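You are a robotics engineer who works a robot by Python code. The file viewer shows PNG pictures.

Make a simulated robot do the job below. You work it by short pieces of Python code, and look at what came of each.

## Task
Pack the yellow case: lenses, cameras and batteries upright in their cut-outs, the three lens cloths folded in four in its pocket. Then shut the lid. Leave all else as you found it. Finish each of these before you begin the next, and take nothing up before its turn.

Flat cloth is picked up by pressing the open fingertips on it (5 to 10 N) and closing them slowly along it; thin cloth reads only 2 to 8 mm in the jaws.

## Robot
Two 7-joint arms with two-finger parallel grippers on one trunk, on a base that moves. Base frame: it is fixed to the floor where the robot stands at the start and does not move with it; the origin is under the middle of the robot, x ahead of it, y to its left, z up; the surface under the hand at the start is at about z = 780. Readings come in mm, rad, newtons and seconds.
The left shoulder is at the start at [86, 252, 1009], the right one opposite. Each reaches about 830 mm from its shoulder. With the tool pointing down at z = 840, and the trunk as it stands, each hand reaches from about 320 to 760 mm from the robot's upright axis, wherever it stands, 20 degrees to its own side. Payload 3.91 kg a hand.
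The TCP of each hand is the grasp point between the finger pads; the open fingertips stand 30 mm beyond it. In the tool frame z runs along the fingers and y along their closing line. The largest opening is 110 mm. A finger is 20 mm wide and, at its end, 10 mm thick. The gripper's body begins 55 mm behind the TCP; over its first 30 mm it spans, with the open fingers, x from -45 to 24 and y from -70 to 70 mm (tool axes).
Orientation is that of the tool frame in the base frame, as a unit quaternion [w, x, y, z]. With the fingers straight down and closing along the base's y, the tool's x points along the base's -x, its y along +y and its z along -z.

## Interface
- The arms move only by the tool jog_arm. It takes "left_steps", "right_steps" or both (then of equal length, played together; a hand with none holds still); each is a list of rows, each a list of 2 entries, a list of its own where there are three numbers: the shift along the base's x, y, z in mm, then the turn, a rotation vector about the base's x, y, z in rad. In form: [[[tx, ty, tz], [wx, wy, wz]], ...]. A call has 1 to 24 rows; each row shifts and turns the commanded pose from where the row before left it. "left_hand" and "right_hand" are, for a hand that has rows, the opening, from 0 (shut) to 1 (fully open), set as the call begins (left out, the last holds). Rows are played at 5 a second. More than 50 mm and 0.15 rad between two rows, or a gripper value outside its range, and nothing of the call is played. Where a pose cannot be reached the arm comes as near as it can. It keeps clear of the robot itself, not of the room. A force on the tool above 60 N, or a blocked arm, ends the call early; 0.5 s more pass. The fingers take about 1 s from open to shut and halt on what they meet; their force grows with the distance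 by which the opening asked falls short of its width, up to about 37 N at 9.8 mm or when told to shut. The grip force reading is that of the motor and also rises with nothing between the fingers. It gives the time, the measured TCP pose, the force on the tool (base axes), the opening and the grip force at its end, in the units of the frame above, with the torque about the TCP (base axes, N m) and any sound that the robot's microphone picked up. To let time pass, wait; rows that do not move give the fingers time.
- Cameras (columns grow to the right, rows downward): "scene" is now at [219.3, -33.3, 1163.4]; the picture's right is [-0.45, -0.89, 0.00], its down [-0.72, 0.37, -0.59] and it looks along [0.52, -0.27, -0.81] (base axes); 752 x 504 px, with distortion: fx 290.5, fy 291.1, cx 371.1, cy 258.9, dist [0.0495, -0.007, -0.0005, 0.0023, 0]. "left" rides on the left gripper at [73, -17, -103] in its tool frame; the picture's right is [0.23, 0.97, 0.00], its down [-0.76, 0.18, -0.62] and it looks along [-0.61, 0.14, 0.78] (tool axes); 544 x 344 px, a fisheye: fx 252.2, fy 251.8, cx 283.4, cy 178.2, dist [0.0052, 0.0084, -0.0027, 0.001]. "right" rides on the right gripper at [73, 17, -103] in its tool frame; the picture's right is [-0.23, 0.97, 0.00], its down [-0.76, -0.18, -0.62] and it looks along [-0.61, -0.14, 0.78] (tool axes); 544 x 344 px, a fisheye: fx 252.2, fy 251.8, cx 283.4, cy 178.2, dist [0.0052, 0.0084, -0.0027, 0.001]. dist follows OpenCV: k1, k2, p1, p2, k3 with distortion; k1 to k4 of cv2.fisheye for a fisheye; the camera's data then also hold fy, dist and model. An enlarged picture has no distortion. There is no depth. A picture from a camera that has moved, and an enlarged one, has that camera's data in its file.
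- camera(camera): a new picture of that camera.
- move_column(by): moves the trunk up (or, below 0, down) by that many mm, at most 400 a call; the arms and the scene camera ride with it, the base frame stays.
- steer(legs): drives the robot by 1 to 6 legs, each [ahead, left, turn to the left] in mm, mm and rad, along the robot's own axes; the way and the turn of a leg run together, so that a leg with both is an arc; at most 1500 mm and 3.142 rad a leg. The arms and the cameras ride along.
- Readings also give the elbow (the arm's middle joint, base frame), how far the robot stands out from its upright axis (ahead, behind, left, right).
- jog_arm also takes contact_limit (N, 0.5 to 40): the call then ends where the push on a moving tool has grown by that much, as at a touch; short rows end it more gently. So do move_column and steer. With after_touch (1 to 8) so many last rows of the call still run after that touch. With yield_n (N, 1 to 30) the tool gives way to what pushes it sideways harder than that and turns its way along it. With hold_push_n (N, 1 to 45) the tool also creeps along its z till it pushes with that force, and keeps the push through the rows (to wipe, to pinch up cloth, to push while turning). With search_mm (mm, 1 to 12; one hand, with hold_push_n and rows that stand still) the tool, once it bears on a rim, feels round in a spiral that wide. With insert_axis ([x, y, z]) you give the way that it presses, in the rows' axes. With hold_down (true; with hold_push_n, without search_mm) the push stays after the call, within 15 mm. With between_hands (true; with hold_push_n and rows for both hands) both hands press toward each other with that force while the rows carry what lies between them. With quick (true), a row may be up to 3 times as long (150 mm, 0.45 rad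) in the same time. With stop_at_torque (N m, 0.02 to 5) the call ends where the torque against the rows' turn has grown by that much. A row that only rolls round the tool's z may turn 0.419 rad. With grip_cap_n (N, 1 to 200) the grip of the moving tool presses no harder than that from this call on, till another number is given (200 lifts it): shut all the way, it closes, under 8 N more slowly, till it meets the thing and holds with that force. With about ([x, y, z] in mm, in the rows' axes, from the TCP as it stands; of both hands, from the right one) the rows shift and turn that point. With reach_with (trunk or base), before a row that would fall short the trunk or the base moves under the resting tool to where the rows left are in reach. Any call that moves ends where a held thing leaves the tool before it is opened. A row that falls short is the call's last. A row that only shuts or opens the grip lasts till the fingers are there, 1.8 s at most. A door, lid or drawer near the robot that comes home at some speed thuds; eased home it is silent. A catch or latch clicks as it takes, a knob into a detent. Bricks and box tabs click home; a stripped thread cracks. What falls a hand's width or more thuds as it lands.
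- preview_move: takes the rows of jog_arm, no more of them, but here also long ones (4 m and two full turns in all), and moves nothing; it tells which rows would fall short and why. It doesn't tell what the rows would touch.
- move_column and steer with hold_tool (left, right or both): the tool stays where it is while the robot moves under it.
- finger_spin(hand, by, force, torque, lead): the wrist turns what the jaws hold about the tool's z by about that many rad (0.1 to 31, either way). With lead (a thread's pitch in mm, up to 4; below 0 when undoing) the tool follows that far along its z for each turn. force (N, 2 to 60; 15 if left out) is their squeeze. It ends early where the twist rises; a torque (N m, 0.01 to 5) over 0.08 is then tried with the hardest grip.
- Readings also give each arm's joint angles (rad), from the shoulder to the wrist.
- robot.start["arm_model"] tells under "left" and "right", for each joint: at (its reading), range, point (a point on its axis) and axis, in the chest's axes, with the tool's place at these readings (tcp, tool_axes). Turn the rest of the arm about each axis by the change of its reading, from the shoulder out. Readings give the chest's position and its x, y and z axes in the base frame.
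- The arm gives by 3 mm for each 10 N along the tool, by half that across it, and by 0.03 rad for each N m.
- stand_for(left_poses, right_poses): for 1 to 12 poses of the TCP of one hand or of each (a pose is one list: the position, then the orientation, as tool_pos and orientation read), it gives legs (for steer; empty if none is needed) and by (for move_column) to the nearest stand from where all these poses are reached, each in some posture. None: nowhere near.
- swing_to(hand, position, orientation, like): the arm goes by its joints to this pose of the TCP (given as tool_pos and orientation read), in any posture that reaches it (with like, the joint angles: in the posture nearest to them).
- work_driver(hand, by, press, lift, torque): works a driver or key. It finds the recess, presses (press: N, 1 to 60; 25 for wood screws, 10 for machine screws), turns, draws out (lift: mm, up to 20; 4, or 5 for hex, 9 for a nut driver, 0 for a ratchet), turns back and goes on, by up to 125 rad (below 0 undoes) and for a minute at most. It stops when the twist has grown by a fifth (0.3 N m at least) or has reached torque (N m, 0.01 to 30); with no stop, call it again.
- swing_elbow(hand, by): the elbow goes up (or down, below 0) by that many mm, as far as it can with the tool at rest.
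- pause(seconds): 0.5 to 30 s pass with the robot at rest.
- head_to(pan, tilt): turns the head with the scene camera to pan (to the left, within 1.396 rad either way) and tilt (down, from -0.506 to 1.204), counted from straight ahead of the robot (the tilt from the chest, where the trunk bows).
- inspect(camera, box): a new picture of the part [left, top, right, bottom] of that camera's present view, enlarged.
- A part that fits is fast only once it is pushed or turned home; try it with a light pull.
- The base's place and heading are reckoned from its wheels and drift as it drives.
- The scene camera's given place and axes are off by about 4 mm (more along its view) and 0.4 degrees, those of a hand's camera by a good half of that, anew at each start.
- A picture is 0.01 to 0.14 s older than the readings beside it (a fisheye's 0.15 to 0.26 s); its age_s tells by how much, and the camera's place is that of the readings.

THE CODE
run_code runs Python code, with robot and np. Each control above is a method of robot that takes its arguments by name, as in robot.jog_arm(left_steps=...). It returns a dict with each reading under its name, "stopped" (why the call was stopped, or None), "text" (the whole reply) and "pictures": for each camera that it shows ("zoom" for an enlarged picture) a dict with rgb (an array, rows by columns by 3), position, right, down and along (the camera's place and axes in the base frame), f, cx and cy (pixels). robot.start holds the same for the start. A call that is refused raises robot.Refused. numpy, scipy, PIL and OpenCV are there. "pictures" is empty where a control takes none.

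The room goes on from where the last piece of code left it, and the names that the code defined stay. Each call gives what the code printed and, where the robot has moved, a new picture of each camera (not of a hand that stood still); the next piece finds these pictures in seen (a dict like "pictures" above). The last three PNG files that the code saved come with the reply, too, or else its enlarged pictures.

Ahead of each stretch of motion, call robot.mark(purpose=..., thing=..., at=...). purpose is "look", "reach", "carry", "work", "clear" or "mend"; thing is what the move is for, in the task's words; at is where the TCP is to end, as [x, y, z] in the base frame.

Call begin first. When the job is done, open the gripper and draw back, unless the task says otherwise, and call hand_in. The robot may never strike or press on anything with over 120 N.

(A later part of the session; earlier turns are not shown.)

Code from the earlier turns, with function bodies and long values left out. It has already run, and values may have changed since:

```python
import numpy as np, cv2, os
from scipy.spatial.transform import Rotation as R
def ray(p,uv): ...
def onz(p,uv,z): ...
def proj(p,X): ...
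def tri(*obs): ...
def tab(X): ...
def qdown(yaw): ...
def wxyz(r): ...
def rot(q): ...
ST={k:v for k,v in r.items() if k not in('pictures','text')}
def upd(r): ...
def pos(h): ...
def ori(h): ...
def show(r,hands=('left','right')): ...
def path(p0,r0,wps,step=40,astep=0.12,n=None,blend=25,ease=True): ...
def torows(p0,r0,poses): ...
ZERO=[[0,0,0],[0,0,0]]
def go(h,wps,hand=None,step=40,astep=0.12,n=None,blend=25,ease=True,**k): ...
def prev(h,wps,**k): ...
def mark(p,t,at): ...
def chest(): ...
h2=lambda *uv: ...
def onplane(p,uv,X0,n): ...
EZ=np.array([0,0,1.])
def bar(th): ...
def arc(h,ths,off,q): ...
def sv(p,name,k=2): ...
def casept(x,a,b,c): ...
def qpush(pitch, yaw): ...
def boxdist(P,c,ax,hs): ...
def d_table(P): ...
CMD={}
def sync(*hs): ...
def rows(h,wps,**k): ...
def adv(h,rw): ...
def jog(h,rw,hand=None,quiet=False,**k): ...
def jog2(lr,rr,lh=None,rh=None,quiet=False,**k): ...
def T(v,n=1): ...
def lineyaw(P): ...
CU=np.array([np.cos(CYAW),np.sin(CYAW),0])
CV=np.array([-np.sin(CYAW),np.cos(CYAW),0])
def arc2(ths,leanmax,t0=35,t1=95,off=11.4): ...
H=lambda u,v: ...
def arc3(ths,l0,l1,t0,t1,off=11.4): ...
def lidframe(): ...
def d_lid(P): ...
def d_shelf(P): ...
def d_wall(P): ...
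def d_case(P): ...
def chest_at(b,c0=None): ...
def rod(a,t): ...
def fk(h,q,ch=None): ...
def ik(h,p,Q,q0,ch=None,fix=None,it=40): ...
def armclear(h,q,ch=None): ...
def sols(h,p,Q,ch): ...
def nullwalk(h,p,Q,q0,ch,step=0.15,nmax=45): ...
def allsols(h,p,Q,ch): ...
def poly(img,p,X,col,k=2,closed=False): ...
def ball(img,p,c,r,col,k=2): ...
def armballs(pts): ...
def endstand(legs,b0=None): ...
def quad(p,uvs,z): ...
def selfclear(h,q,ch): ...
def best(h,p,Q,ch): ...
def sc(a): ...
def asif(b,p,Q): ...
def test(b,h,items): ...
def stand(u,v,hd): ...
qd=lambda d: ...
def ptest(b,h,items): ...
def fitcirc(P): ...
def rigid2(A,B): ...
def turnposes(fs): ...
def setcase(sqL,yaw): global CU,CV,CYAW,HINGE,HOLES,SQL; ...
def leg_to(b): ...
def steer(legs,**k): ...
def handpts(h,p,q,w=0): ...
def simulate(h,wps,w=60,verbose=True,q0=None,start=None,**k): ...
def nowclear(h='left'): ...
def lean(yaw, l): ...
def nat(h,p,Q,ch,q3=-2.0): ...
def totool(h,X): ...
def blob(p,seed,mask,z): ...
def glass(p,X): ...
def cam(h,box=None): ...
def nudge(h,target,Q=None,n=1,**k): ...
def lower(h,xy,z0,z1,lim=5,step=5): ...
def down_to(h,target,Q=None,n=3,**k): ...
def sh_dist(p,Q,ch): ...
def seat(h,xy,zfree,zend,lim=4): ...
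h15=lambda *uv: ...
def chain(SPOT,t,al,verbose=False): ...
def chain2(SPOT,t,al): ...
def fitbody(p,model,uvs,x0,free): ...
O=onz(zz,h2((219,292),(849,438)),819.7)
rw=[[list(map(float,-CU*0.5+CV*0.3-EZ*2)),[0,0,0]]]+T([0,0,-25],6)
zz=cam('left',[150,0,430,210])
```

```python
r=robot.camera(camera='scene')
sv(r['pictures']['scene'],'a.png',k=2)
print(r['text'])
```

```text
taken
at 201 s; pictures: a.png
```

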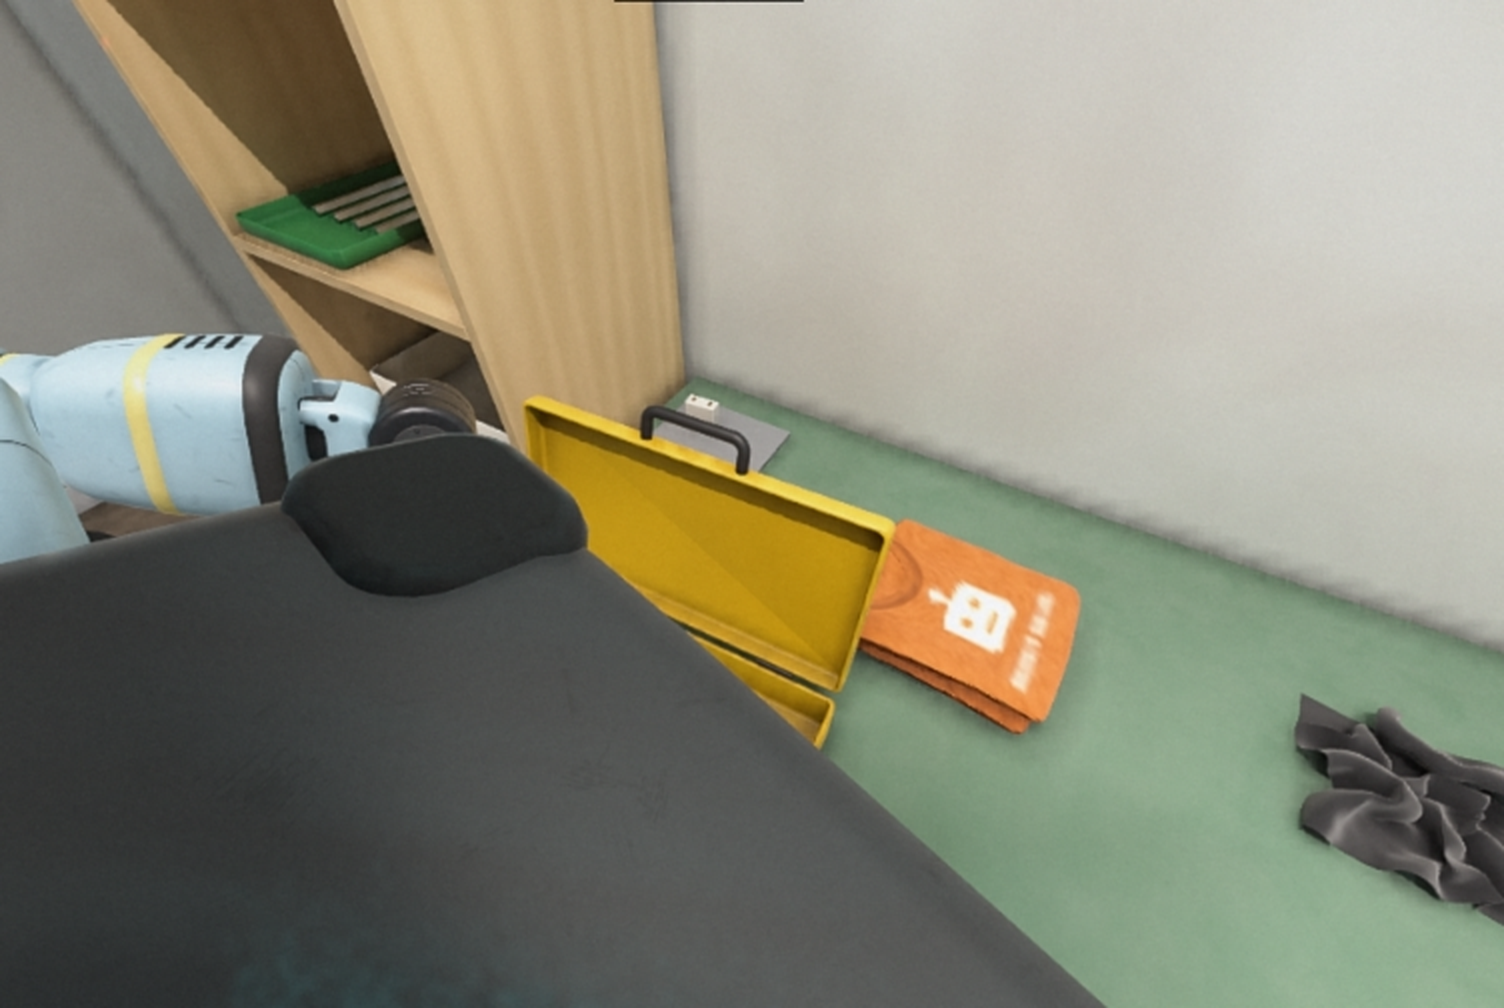

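```python
p=cam('left'); sv(p,'b.png')
print({k:v for k,v in ST.items() if k not in('pictures','text')})
```

```text
{'stopped': None, 'time_s': 201.0, 'left_tool_pos': [317.9, -22.2, 922.4], 'left_orientation': [-0.011, 0.978, -0.05, -0.204], 'left_wrist_force': [0.0, 0.8, 0.4], 'left_ft_torque': [-0.11, -0.02, 0.04], 'left_gripper_width': 56.0, 'left_grasp_force': 0.1, 'left_joint angles': [1.834, 1.925, -1.977, 2.365, 1.531, -1.553, -2.423], 'left_elbow': [185.8, 172.0, 1203.0], 'right_tool_pos': [187.5, -836.9, 932.5], 'right_orientation': [0.002, 0.254, 0.967, 0.001], 'right_wrist_force': [-0.4, 0.2, 0.1], 'right_ft_torque': [-0.03, -0.05, 0.01], 'right_gripper_width': 29.8, 'right_grasp_force': 0.0, 'right_joint angles': [-0.461, 1.927, 0.323, 2.295, 1.44, -1.038, 1.082], 'right_elbow': [-52.1, -953.9, 1279.9], 'trunk travel left (down, up)': [-467.0, 48.0], 'robot x, y, heading': [20.3, -377.9, -0.38], 'stands out': [380.0, 280.0, 640.0, 640.0], 'chest position': [38.9, -387.0, 1216.9], 'chest axes': [[0.8833, -0.3538, -0.3075], [0.3718, 0.9283, 0.0], [0.2855, -0.1143, 0.9515]], 'head pan, tilt': [0.752, 0.85], "left joints allow a turn about the tool's z of": [0.524, -5.411], 'left_mean force': [0.38, 0.67, 0.84], 'right_mean force': [-0.18, -0.18, 0.21], "right joints allow a turn about the tool's z of": [1.92, -4.014], 'stopped in row 2 (right hand)': "the force on the tool changed by as much as was asked (hand on the other arm); the commanded pose now lies on the row's line, as far along as the tool got", 'stopped in row 5 (right hand)': "the force on the tool changed by as much as was asked; the commanded pose now lies on the row's line, as far along as the tool got", 'stopped in row 2 (left hand)': "the force on the tool changed by as much as was asked; the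 commanded pose now lies on the row's line, as far along as the tool got", 'stopped in row 12 (left hand)': "the force on the tool changed by as much as was asked; the commanded pose now lies on the row's line, as far along as the tool got", 'stopped in row 7 (left hand)': "the force on the tool changed by as much as was asked; the commanded pose now lies on the row's line, as far along as the tool got", 'stopped in row 4 (left hand)': 'the held thing left the tool; the commanded pose is now the measured one', 'stopped in row 6 (left hand)': "the force on the tool changed by as much as was asked; the commanded pose now lies on the row's line, as far along as the tool got", 'stopped in row 5 (left hand)': "the force on the tool changed by as much as was asked; the commanded pose now lies on the row's line, as far along as the tool got"}
at 201 s; pictures: b.png
```

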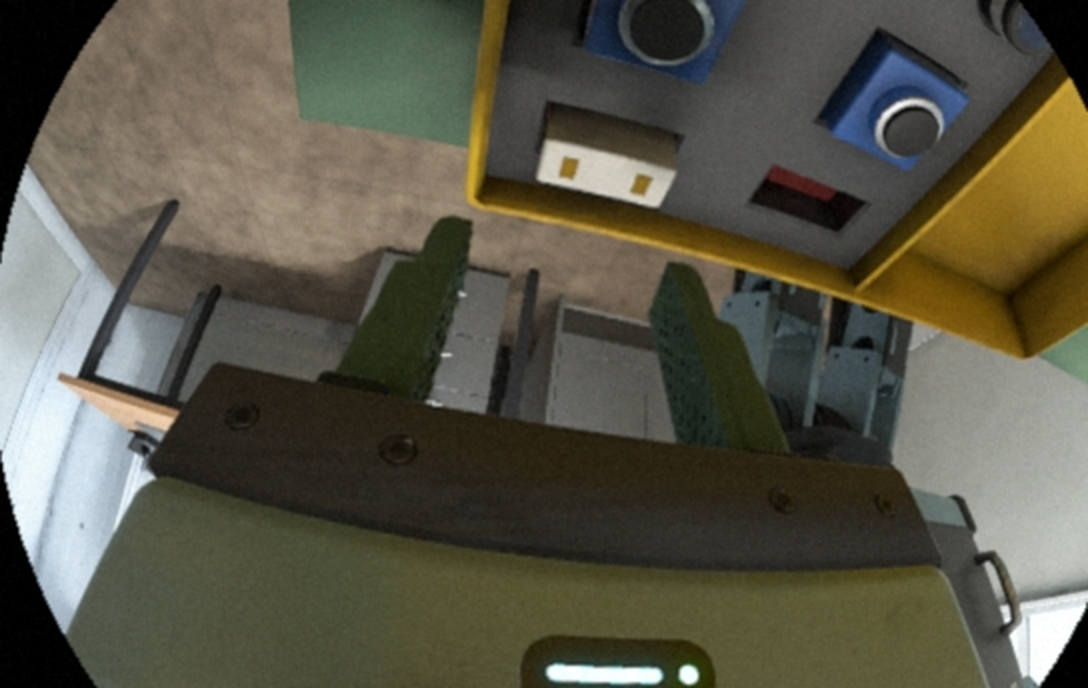

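```python
BB=np.array([826,-54,842.])
b=stand(-95,-545,-22); print(b, leg_to(b))
dB=np.r_[b[:2]-np.array(ST['robot x, y, heading'][:2]),0]; print(dB)
wps=[([335,-20,1000],lean(-170,-15)),([385,-10,1100],lean(-120,-3)),([470,-20,1135],lean(-70,0)),([600,-30,1130],lean(-20,-10)),([690,-40,1060],lean(-5,-20))]
o=simulate('left',wps,w=64)
for x in o: print(x[0].round(0),x[1],np.round(x[2:6]),x[6].round(0),x[7].round(2))
prev('left',wps)
```

```text
[  89.484 -388.031   -0.384] [67.97394225376084, 16.3882826904954, -0.003972435438752475]
[ 69.184 -10.131   0.   ]
ok True arm-lid 100 arm-shelf 59 hand-lid 45 hand-shelf 68 end elbow [ 352.  106. 1209.] end clear [135.  59.] [ 1.81  1.39 -1.4   1.59  1.39 -1.36  0.49]
[321. -22. 936.] True [100. 222.  46. 190.] [ 176.  173. 1203.] [ 1.85  1.96 -1.93  2.38  1.56 -1.58 -2.39]
[327. -21. 965.] True [124. 222.  58. 184.] [ 155.  174. 1201.] [ 1.9   2.03 -1.84  2.41  1.62 -1.64 -2.32]
[334. -20. 993.] True [149. 223.  68. 181.] [ 139.  174. 1198.] [ 1.94  2.07 -1.75  2.43  1.67 -1.68 -2.24]
[ 340.  -19. 1011.] True [164. 221.  78. 179.] [ 135.  173. 1196.] [ 1.96  2.09 -1.68  2.43  1.71 -1.71 -2.13]
[ 347.  -18. 1024.] True [175. 219.  90. 179.] [ 134.  173. 1196.] [ 1.98  2.09 -1.64  2.43  1.74 -1.73 -2.02]
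[ 354.  -16. 1037.] True [186. 217. 106. 175.] [ 135.  173. 1195.] [ 1.99  2.09 -1.59  2.42  1.76 -1.75 -1.91]
[ 360.  -15. 1050.] True [197. 216. 108. 174.] [ 136.  173. 1195.] [ 2.    2.09 -1.54  2.41  1.78 -1.76 -1.79]
[ 367.  -14. 1064.] True [209. 215. 111. 174.] [ 139.  173. 1196.] [ 2.01  2.08 -1.49  2.4   1.8  -1.78 -1.68]
[ 373.  -12. 1077.] True [221. 214. 106. 177.] [ 143.  174. 1197.] [ 2.02  2.07 -1.45  2.39  1.81 -1.8  -1.56]
[ 380.  -11. 1090.] True [232. 214. 101. 182.] [ 148.  174. 1198.] [ 2.02  2.05 -1.4   2.38  1.82 -1.82 -1.44]
[ 388.  -11. 1101.] True [240. 211.  96. 185.] [ 156.  174. 1200.] [ 2.02  2.02 -1.36  2.36  1.82 -1.84 -1.31]
[ 399.  -12. 1106.] True [240. 203.  87. 185.] [ 168.  173. 1203.] [ 2.01  1.99 -1.35  2.33  1.82 -1.84 -1.19]
[ 411.  -13. 1111.] True [237. 195.  80. 179.] [ 181.  173. 1206.] [ 2.    1.95 -1.33  2.3   1.81 -1.85 -1.06]
[ 423.  -14. 1115.] True [233. 187.  75. 168.] [ 193.  171. 1209.] [ 1.99  1.91 -1.32  2.26  1.81 -1.86 -0.94]
[ 434.  -16. 1120.] True [230. 179.  71. 156.] [ 206.  169. 1211.] [ 1.99  1.87 -1.3   2.23  1.8  -1.87 -0.82]
[ 446.  -17. 1125.] True [228. 172.  69. 146.] [ 218.  167. 1213.] [ 1.98  1.83 -1.29  2.19  1.79 -1.88 -0.7 ]
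[ 457.  -18. 1130.] True [225. 165.  69. 137.] [ 230.  164. 1215.] [ 1.97  1.79 -1.28  2.16  1.78 -1.89 -0.58]
[ 469.  -20. 1134.] True [223. 157.  71. 128.] [ 243.  161. 1217.] [ 1.97  1.75 -1.27  2.12  1.77 -1.91 -0.46]
[ 485.  -21. 1134.] True [219. 147.  72. 118.] [ 253.  158. 1218.] [ 1.96  1.72 -1.27  2.07  1.75 -1.89 -0.36]
[ 503.  -23. 1134.] True [214. 136.  72. 107.] [ 262.  155. 1219.] [ 1.96  1.69 -1.28  2.02  1.73 -1.86 -0.27]
[ 520.  -24. 1133.] True [210. 126.  72.  97.] [ 272.  151. 1219.] [ 1.95  1.66 -1.28  1.98  1.7  -1.83 -0.17]
[ 537.  -25. 1132.] True [206. 118.  69.  89.] [ 281.  147. 1220.] [ 1.94  1.63 -1.28  1.93  1.68 -1.81 -0.08]
[ 555.  -27. 1132.] True [202. 109.  68.  83.] [ 291.  143. 1220.] [ 1.94  1.6  -1.29  1.88  1.66 -1.78  0.02]
[ 572.  -28. 1131.] True [199.  99.  73.  77.] [ 300.  138. 1220.] [ 1.94  1.57 -1.29  1.84  1.63 -1.75  0.12]
[ 590.  -29. 1130.] True [196.  90.  80.  73.] [ 310.  133. 1221.] [ 1.93  1.54 -1.3   1.79  1.6  -1.73  0.21]
[ 613.  -31. 1120.] True [186.  80.  87.  70.] [ 320.  127. 1220.] [ 1.91  1.5  -1.32  1.74  1.56 -1.66  0.3 ]
[ 643.  -35. 1096.] True [165.  70. 104.  70.] [ 331.  121. 1216.] [ 1.87  1.47 -1.35  1.69  1.49 -1.54  0.37]
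[ 674.  -38. 1072.] True [145.  62.  99.  69.] [ 345.  112. 1212.] [ 1.83  1.42 -1.38  1.62  1.43 -1.42  0.45]
[ 690.  -40. 1060.] True [135.  59.  89.  68.] [ 352.  106. 1209.] [ 1.81  1.39 -1.4   1.59  1.39 -1.36  0.49]
24 rows: every row is in reach
at 201 s; pictures: scene
```

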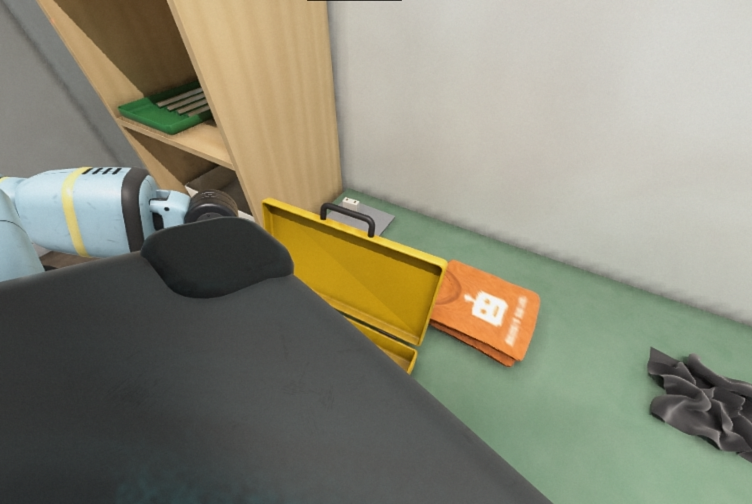

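```python
def simat(b,h,start,wps,q0,w=64,dz=0,**k):
    x,y,a=ST['robot x, y, heading']; Rz=R.from_rotvec([0,0,b[2]-a])
    c0,A0=ST['chest position'],ST['chest axes']
    ST['chest position']=list(Rz.apply(np.array(c0)-[x,y,0])+[b[0],b[1],dz]); ST['chest axes']=Rz.apply(np.array(A0)).tolist()
    try: o=simulate(h,wps,w=w,q0=q0,start=start,**k)
    finally: ST['chest position'],ST['chest axes']=c0,A0
    return o
qe=o[-1][7]
for u,l in[(-95,0),(-95,-10),(-85,0),(-110,-10),(-125,-15)]:
    b=stand(u,-545,-22); dB=np.r_[b[:2]-np.array(ST['robot x, y, heading'][:2]),0]
    st=(np.array([690,-40,1060])+dB,lean(-5,-20))
    print(u,l)
    o2=simat(b,'left',st,[(BB+lean(-5,l).apply([0,0,-75]),lean(-5,l)),(BB,lean(-5,l))],qe)
    print('  sw dist',np.linalg.norm(BB+lean(-5,l).apply([0,0,-190])-(fk('left',qe)[2][1]+dB)))
```

```text
-95 0
ok True arm-lid 0 arm-shelf 35 hand-lid 127 hand-shelf 55 end elbow [ 532.  -93. 1119.] end clear [ 0. 83.] [ 1.53  0.69 -1.47  0.3   1.61 -1.28 -0.12]
  sw dist 642.9483460858797
-95 -10
ok True arm-lid 28 arm-shelf 35 hand-lid 123 hand-shelf 56 end elbow [ 504.  -14. 1130.] end clear [28. 63.] [ 1.49  0.95 -1.5   0.8   1.55 -1.06  0.16]
  sw dist 613.4394582771646
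-85 0
ok True arm-lid 22 arm-shelf 35 hand-lid 135 hand-shelf 55 end elbow [ 531.  -57. 1124.] end clear [23. 72.] [ 1.52  0.81 -1.48  0.53  1.6  -1.26  0.  ]
  sw dist 634.0053164151569
-110 -10
ok True arm-lid 23 arm-shelf 37 hand-lid 113 hand-shelf 56 end elbow [ 500.  -36. 1124.] end clear [23. 70.] [ 1.5   0.86 -1.48  0.65  1.57 -1.08  0.07]
  sw dist 626.7592502446308
-125 -15
ok True arm-lid 25 arm-shelf 39 hand-lid 100 hand-shelf 57 end elbow [ 484.  -33. 1122.] end clear [25. 71.] [ 1.49  0.86 -1.47  0.65  1.55 -0.99  0.08]
  sw dist 626.2961812231025
at 201 s; pictures: none, as the robot has not moved
```

```python
mark('reach','battery',[826,-54,842])
r=go('left',[([335,-20,1000],lean(-170,-15)),([385,-10,1100],lean(-120,-3)),([470,-20,1135],lean(-70,0)),([600,-30,1130],lean(-20,-8)),([680,-40,1060],lean(-5,-14))],hand=66/110,step=45,astep=0.145)
nowclear()
if not r['stopped']:
    r=steer([leg_to(stand(-85,-545,-22))]); nowclear()
    p=cam('left'); sv(p,'a.png')
```

```text
t 206.3 stopped: None
left [ 679.3  -39.8 1060. ] z [ 0.237 -0.022 -0.971] yaw -5.0 F [-0.3, 0.8, 0.2] T [-0.12, -0.04, -0.02] w 66.0 g 0.0 q [1.63, 1.353, -1.169, 1.543, 1.405, -1.511, 0.466] elb [360.0, 99.0, 1199.1]
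  > left joints allow a turn about the tool's z of: [3.316, -2.443]
arm clear lid/shelf [133.  56.]
t 207.7 stopped: None
left [ 759.1  -53.  1058.9] z [ 0.237 -0.022 -0.971] yaw -5.1 F [-0.1, 1.0, 0.1] T [-0.14, -0.01, -0.02] w 66.0 g 0.0 q [1.63, 1.353, -1.169, 1.543, 1.405, -1.51, 0.464] elb [439.0, 87.1, 1198.0]
right [ 265.9 -849.4  932.2] z [ 0.002  0.001 -1.   ] yaw -29.4 F [0.4, 0.0, 0.0] T [-0.01, 0.05, 0.0] w 29.8 g 0.1 q [-0.468, 1.93, 0.323, 2.292, 1.44, -1.035, 1.084] elb [26.1, -966.1, 1281.0]
base [99.6, -394.5, -0.383] uv [ -84. -550.] chest [118.0, -399.2, 1217.8]
arm clear lid/shelf [135.  37.]
at 208 s; pictures: scene, right, left, a.png
```

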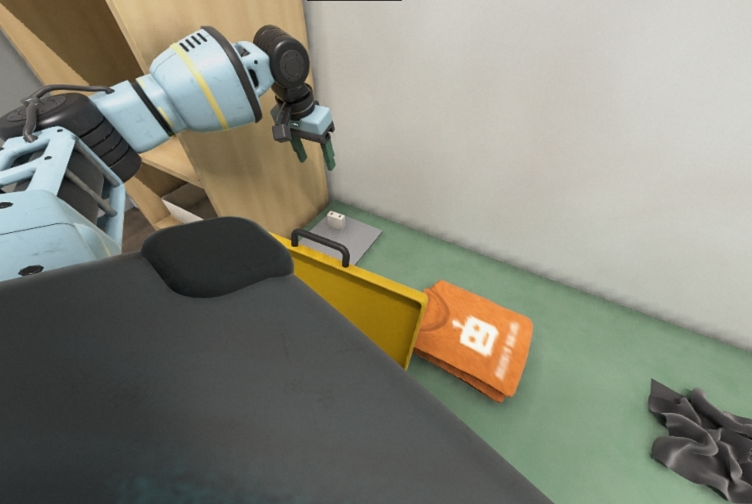

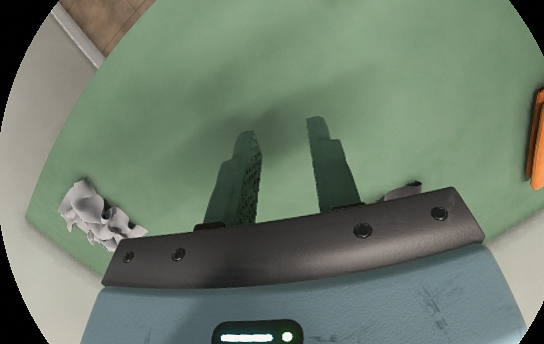

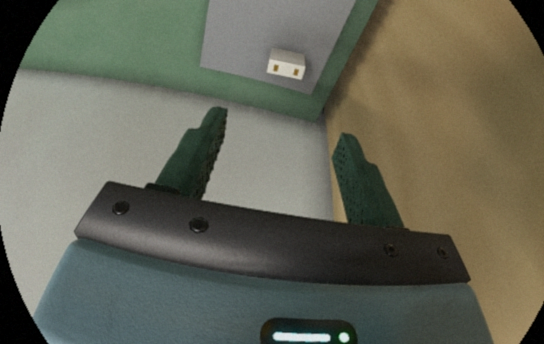

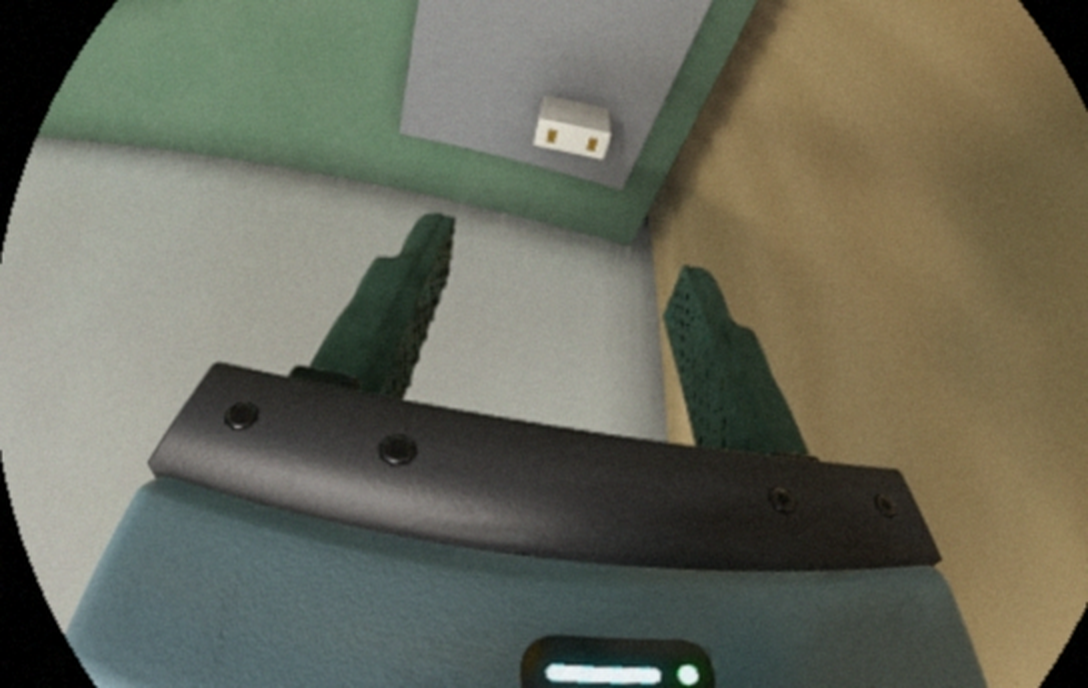

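```python
print(quad(p,[(539,117),(611,127),(606,159),(534,146)],830))
pz=cam('left',[250,35,325,90]); sv(pz,'a.png',k=2); print(pz['rgb'].shape)
pB1=pz
for l in(-4,-6,-8):
    o=simulate('left',[(BB+lean(-5,l).apply([0,0,-65]),lean(-5,l)),(BB,lean(-5,l))],w=66)
```

```text
(array([824.7, -53.2, 830. ]), array([48. , 25.4, 50.4, 22.9]), array([ 0.4,  2.7, -2.5, -2.8]))
(544, 544, 3)
ok True arm-lid 12 arm-shelf 36 hand-lid 134 hand-shelf 56 end elbow [ 517.  -31. 1115.] end clear [13. 66.] [ 1.42  0.88 -1.27  0.7   1.43 -1.24  0.09]
ok True arm-lid 13 arm-shelf 36 hand-lid 134 hand-shelf 56 end elbow [ 511.  -20. 1116.] end clear [13. 64.] [ 1.4   0.92 -1.27  0.77  1.42 -1.2   0.13]
ok True arm-lid 14 arm-shelf 36 hand-lid 132 hand-shelf 56 end elbow [ 506.  -11. 1116.] end clear [15. 62.] [ 1.39  0.95 -1.28  0.83  1.41 -1.16  0.16]
at 208 s; pictures: a.png
```

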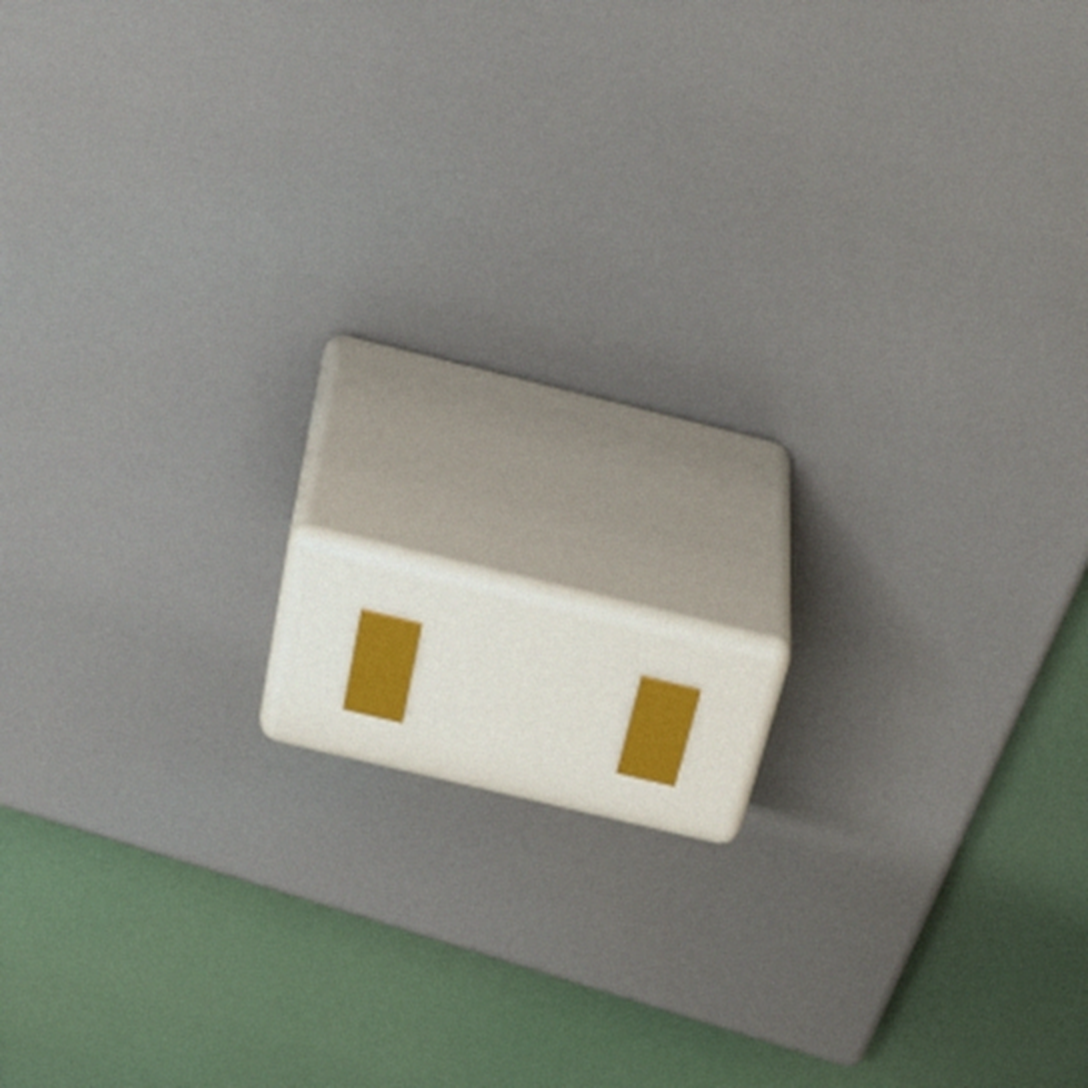

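```python
print(quad(pz,[(294,524),(793,638),(733,848),(258,737)],830))
print(quad(pz,[(362,609),(701,688),(675,787),(344,709)],830))
r=upd(robot.swing_elbow(hand='left',by=30)); sync(); show(r,('left',)); nowclear()
QB=lean(-2.5,-6); BB=np.array([824.5,-53,842.])
o=simulate('left',[(BB+QB.apply([0,0,-60]),QB),(BB,QB)],w=66)
```

```text
(array([826.4, -53.1, 830. ]), array([49. , 22.2, 49.3, 21.6]), array([-3.7, -4. , -4.5, -4.7]))
(array([827.3, -53. , 830. ]), array([33.9, 10.5, 34. , 10.2]), array([-4.1, -3.8, -4.5, -4.2]))
t 208.9 stopped: None
left [ 758.2  -53.3 1059.8] z [ 0.239 -0.021 -0.971] yaw -5.1 F [-0.4, 0.8, 0.0] T [-0.11, -0.03, -0.02] w 66.0 g 0.0 q [2.051, 1.365, -1.681, 1.543, 1.494, -1.414, 0.478] elb [437.0, 88.0, 1225.1]
arm clear lid/shelf [159.  36.]
ok True arm-lid 43 arm-shelf 36 hand-lid 132 hand-shelf 55 end elbow [ 520.  -22. 1146.] end clear [44. 64.] [ 1.61  0.92 -1.76  0.77  1.74 -1.06  0.17]
at 209 s; pictures: scene
```

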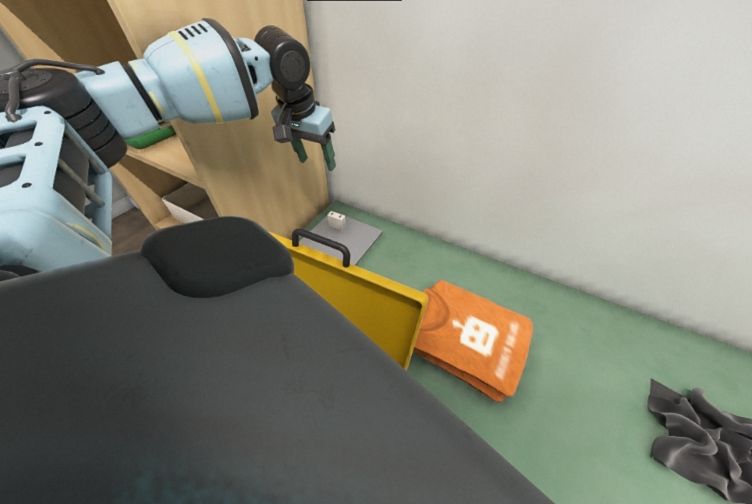

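```python
QB=lean(-4.2,-5); BB=np.array([825.5,-53,842.])
hv=BB+QB.apply([0,0,-50])
r=go('left',[(hv+[-8,0,50],QB),(hv,QB)],step=35); nowclear()
p=cam('left'); sv(p,'a.png')
pz=cam('left',[225,60,385,180]); sv(pz,'b.png')
```

```text
t 210.9 stopped: None
left [821.1 -52.5 891.3] z [ 0.088 -0.011 -0.996] yaw -4.0 F [-0.3, 0.8, 0.5] T [-0.12, -0.02, 0.0] w 66.0 g 0.1 q [1.703, 1.0, -1.744, 0.895, 1.688, -1.173, 0.199] elb [513.0, -1.9, 1171.0]
  > left joints allow a turn about the tool's z of: [3.142, -2.793]
arm clear lid/shelf [68. 57.]
at 211 s; pictures: scene, left, a.png, b.png
```

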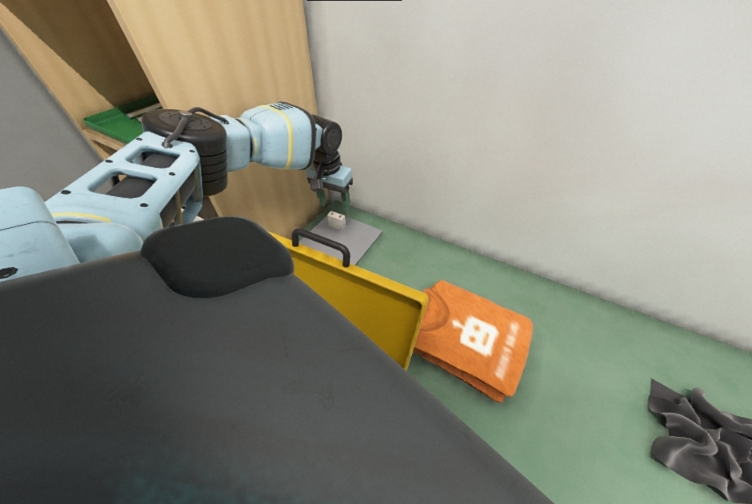

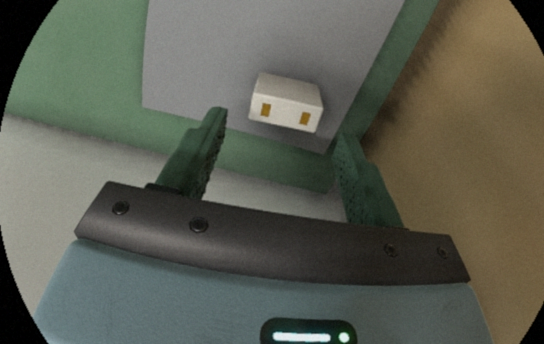

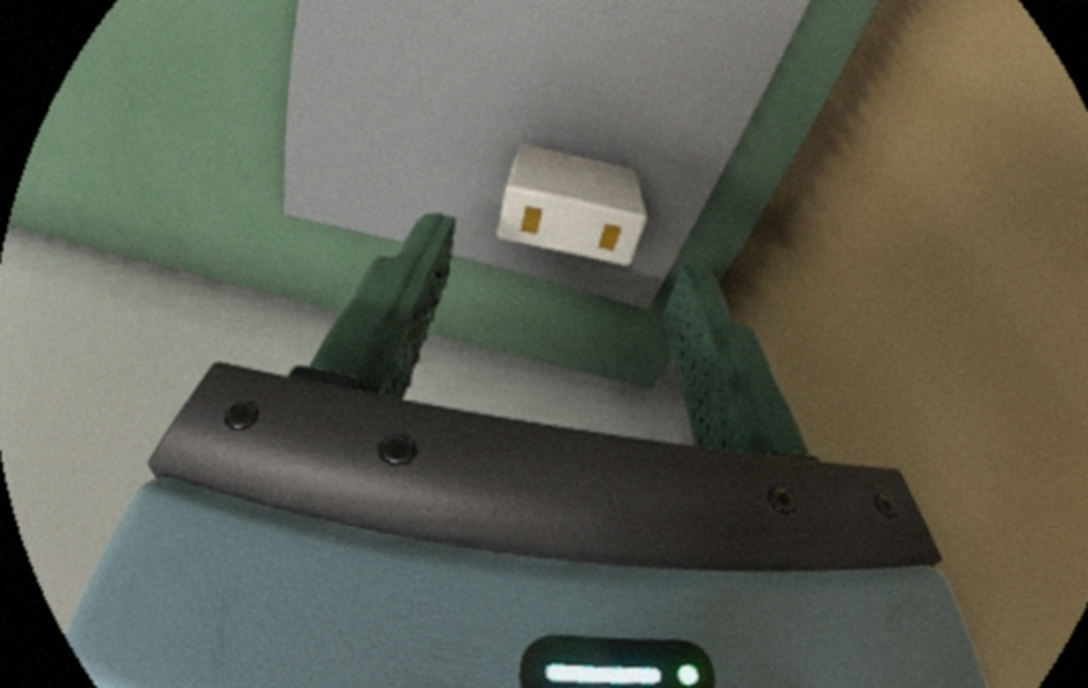

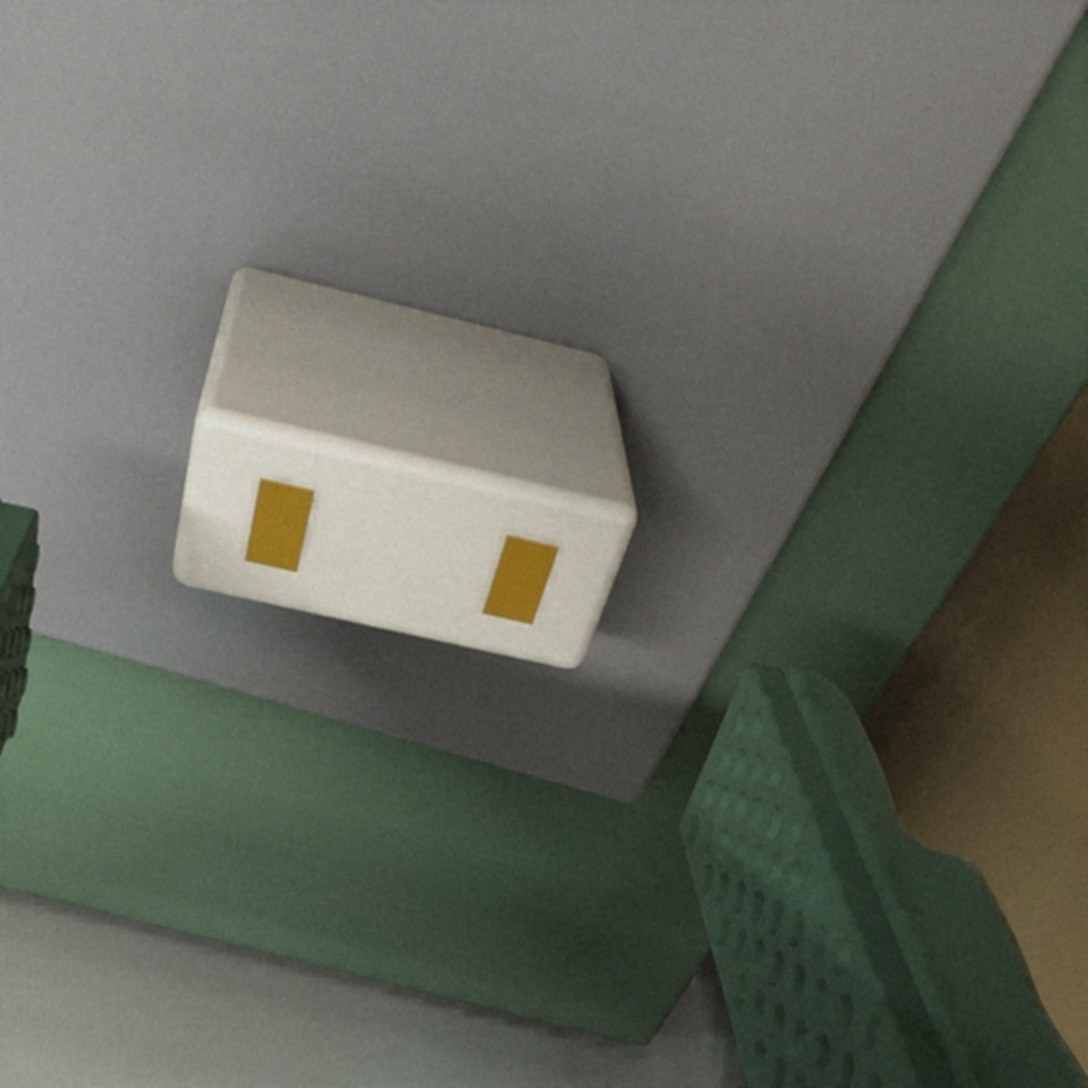

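```python
a=[(362,609),(701,688),(675,787),(344,709)]; b_=[(261,479),(559,546),(532,624),(245,560)]
for z in (828,830,832): print(z,quad(pz,b_,z),quad(pz,[(202,405),(639,508),(580,672),(170,580)],z))
pB2=pz
```

```text
828 (array([827.7, -51.3, 828. ]), array([34.9, 10.6, 35. , 10.4]), array([-4. , -4.3, -4.3, -4.7])) (array([826.7, -51.5, 828. ]), array([49.9, 22.4, 50.9, 22.1]), array([-4.3, -3.3, -4.6, -5.7]))
830 (array([826.6, -51.5, 830. ]), array([34.5, 10.5, 34.5, 10.3]), array([-4. , -4.3, -4.3, -4.7])) (array([825.6, -51.6, 830. ]), array([49.3, 22.1, 50.2, 21.8]), array([-4.3, -3.3, -4.6, -5.7]))
832 (array([825.5, -51.6, 832. ]), array([34. , 10.4, 34.1, 10.2]), array([-4. , -4.3, -4.3, -4.7])) (array([824.5, -51.8, 832. ]), array([48.7, 21.8, 49.6, 21.5]), array([-4.3, -3.3, -4.6, -5.7]))
at 211 s; pictures: none, as the robot has not moved
```

```python
BB=np.array([824.0,-51.4,842.]); QB=lean(-4.3,-5)
r=down_to('left',BB,QB,n=3)
r=jog('left',[ZERO]*2,hand=0.0,grip_cap_n=200)
pz=cam('left',[190,90,390,240]); sv(pz,'b.png'); print(pos('left'))
```

```text
t 211.8 stopped: None
left [824.3 -51.2 841.9] z [ 0.086 -0.009 -0.996] yaw -4.5 F [-0.2, 0.8, 0.5] T [-0.11, -0.02, -0.01] w 66.0 g 0.0 q [1.585, 0.911, -1.709, 0.735, 1.723, -1.103, 0.11] elb [521.0, -26.1, 1141.9]
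  > left joints allow a turn about the tool's z of: [3.142, -2.793]
t 212.8 stopped: None
left [824.2 -51.6 841.8] z [ 0.084 -0.001 -0.996] yaw -4.6 F [0.4, 0.3, 0.0] T [-0.08, 0.07, 0.0] w 49.0 g 36.6 q [1.587, 0.908, -1.712, 0.731, 1.717, -1.107, 0.113] elb [520.9, -27.2, 1142.1]
  > left joints allow a turn about the tool's z of: [3.142, -2.793]
[824.2 -51.6 841.8]
at 213 s; pictures: scene, left, b.png
```

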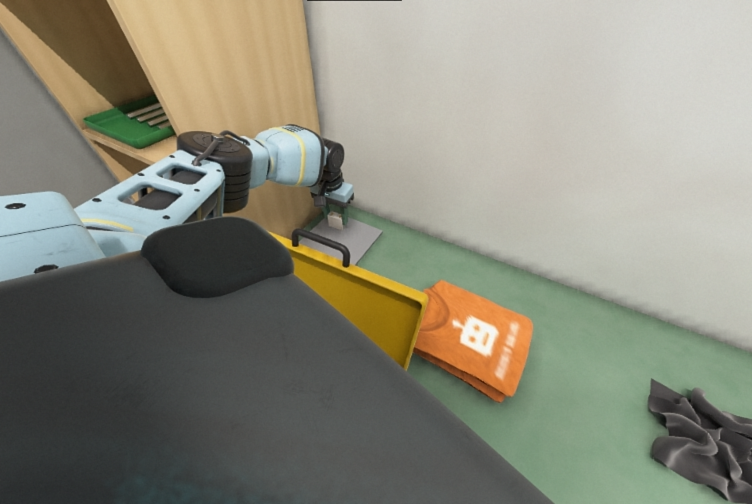

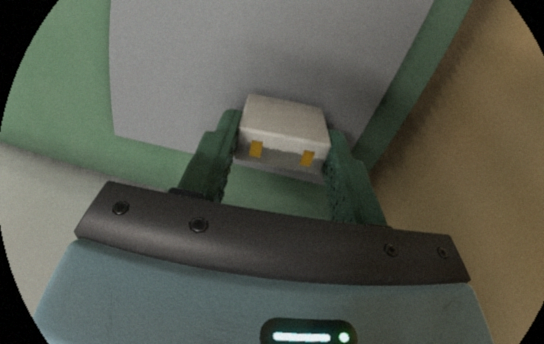

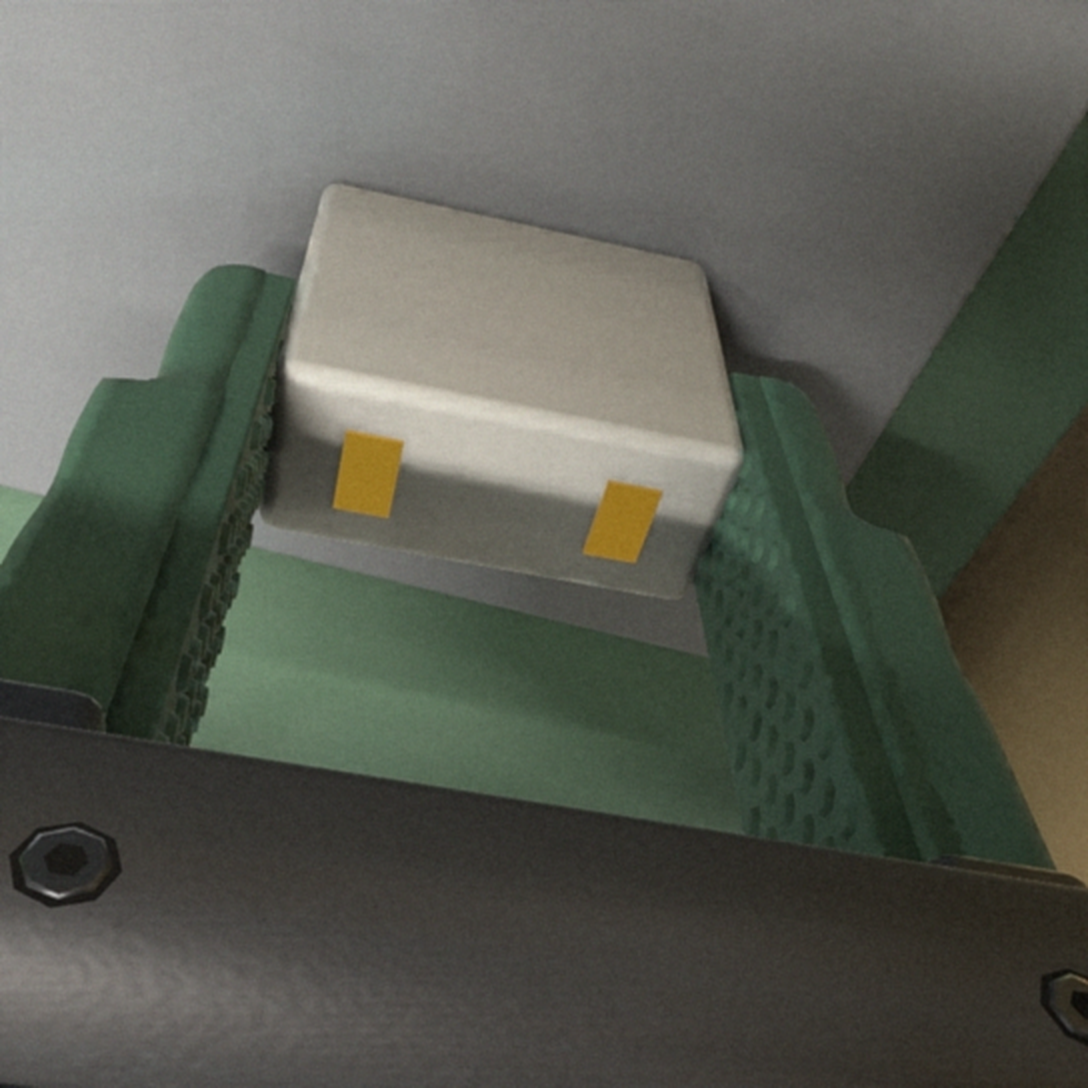

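```python
cB,sB,aB=quad(pz,[(346,431),(662,489),(635,563),(333,509)],830.5); print(cB,sB,aB)
cB2,_,_=quad(pz,[(284,363),(745,452),(684,601),(256,523)],830.5); print(cB2,_)
relB=ori('left').inv().apply(cB2-pos('left')); QBg=ori('left'); print(relB); pBheld=pz
wps=[(pos('left')+[-3,0,50],None),([760,-45,1060],None),([670,-25,1140],lean(-12,-5)),([580,-12,1148],lean(-17,-5))]
o=simulate('left',wps,w=49)
bC=stand(-200,-900,-10.3); print(leg_to(bC))
ptest(bC,'left',[('slot',np.array([286,-127.5,853.]),lean(-5.7,-5))])
```

```text
[826.8 -51.9 830.5] [34.3 10.8 34.5 10.6] [-3.6 -3.  -3.9 -4.2]
[825.5 -52.1 830.5] [-3.8 -2.9 -4.3 -6.8]
[-0.384 -0.455 11.37 ]
ok True arm-lid 50 arm-shelf 27 hand-lid 95 hand-shelf 54 end elbow [ 332.  146. 1204.] end clear [203.  77.] [ 2.28  1.73 -1.51  2.01  1.68 -1.93  0.38]
[-80.41593206865268, -361.02295603968696, 0.20323108704458406]
   slot [575. 111. 853.] every row is in reach
at 213 s; pictures: scene
```

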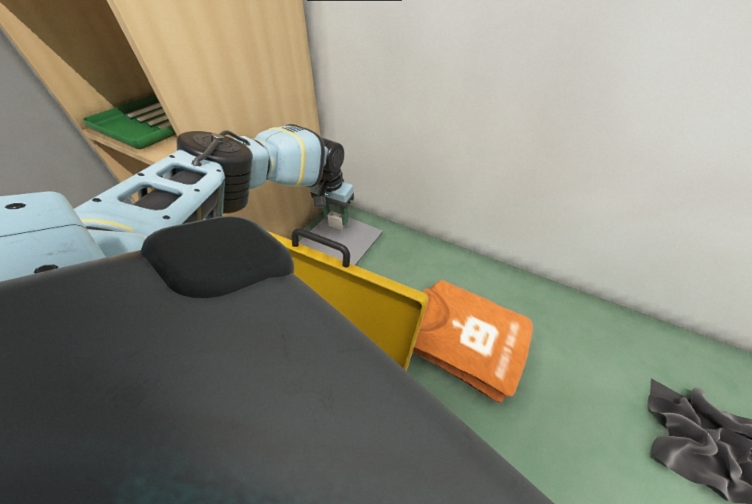

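```python
wps=[(pos('left')+[-3,0,50],None),([765,-62,1060],None),([700,-62,1140],lean(-12,-7)),([630,-55,1158],lean(-17,-8))]
o=simulate('left',wps,w=49)
if min(x[3] for x in o)>30:
    mark('carry','battery',[286,-127.5,853])
    r=go('left',wps,step=35); nowclear()
    pz=cam('left',[190,90,390,240]); sv(pz,'b.png',k=1)
```

```text
ok True arm-lid 50 arm-shelf 42 hand-lid 115 hand-shelf 54 end elbow [ 380.  126. 1225.] end clear [201.  65.] [ 2.27  1.57 -1.54  1.91  1.66 -1.84  0.44]
t 214.4 stopped: stopped in row 5 (left hand): the held thing left the tool; the commanded pose is now the measured one
left [790.5 -56.8 983.8] z [ 0.084 -0.001 -0.996] yaw -4.6 F [-0.2, 0.5, 0.3] T [-0.08, -0.02, 0.0] w 0.0 g 27.7 q [1.943, 1.168, -1.789, 1.22, 1.616, -1.351, 0.353] elb [485.0, 42.0, 1215.0]
  > left joints allow a turn about the tool's z of: [3.316, -2.618]
  > stopped in row 5 (left hand): the held thing left the tool; the commanded pose is now the measured one
arm clear lid/shelf [121.  48.]
at 214 s; pictures: scene, left, b.png
```

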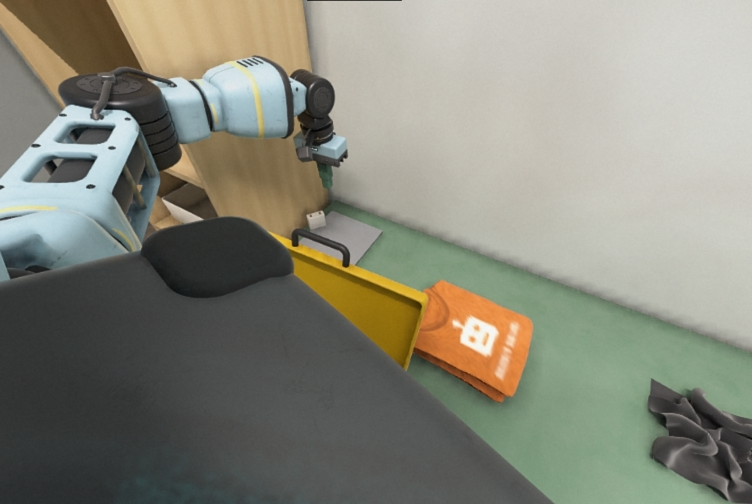

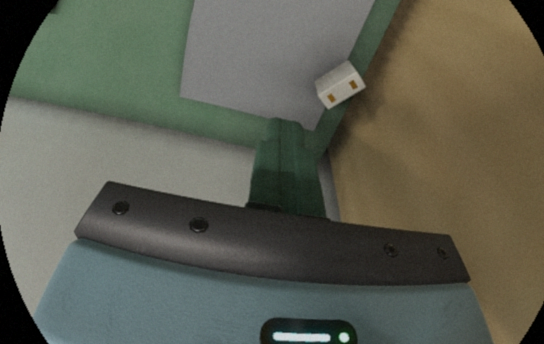

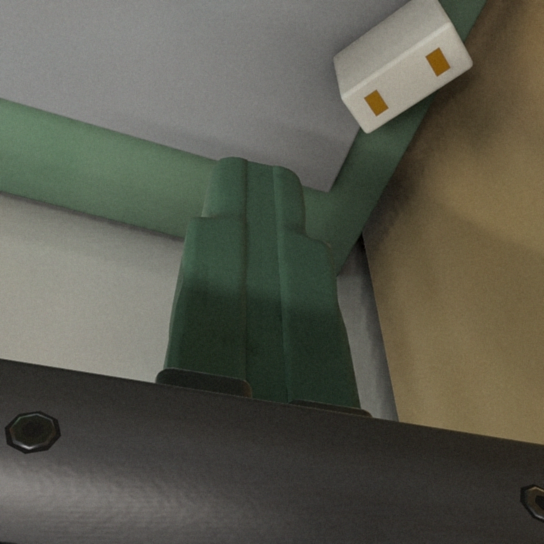

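```python
pz=cam('left',[295,45,385,125]); sv(pz,'a.png',k=2)
ps=cam('scene',[280,185,390,275]); sv(ps,'b.png',k=1.5)
print(r['text'])
```

```text
time_s: 214.4
left_tool_pos: [790.5, -56.8, 983.8]
left_orientation: [0.042, 0.04, 0.998, 0.001]
left_wrist_force: [-0.2, 0.5, 0.3]
left_ft_torque: [-0.08, -0.02, 0.0]
left_gripper_width: 0.0
left_grasp_force: 27.7
left_joint angles: [1.943, 1.168, -1.789, 1.22, 1.616, -1.351, 0.353]
left_elbow: [485.0, 42.0, 1215.0]
right_tool_pos: [265.4, -849.2, 932.4]
right_orientation: [0.002, 0.254, 0.967, 0.001]
right_wrist_force: [0.2, -0.1, 0.3]
right_ft_torque: [0.01, 0.03, 0.01]
right_gripper_width: 29.8
right_grasp_force: 0.1
right_joint angles: [-0.468, 1.93, 0.323, 2.292, 1.44, -1.033, 1.084]
right_elbow: [27.4, -966.1, 1281.9]
left joints allow a turn about the tool's z of: [3.316, -2.618]
trunk travel left (down, up): [-467.0, 47.0]
robot x, y, heading: [99.9, -394.6, -0.383]
stands out: [560.0, 280.0, 630.0, 640.0]
chest position: [117.3, -399.0, 1217.8]
chest axes: [[0.8836, -0.3551, -0.3052], [0.3729, 0.9279, -0.0001], [0.2833, -0.1137, 0.9523]]
head pan, tilt: [0.752, 0.85]
stopped in row 5 (left hand): the held thing left the tool; the commanded pose is now the measured one
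at 214 s; pictures: a.png, b.png
```

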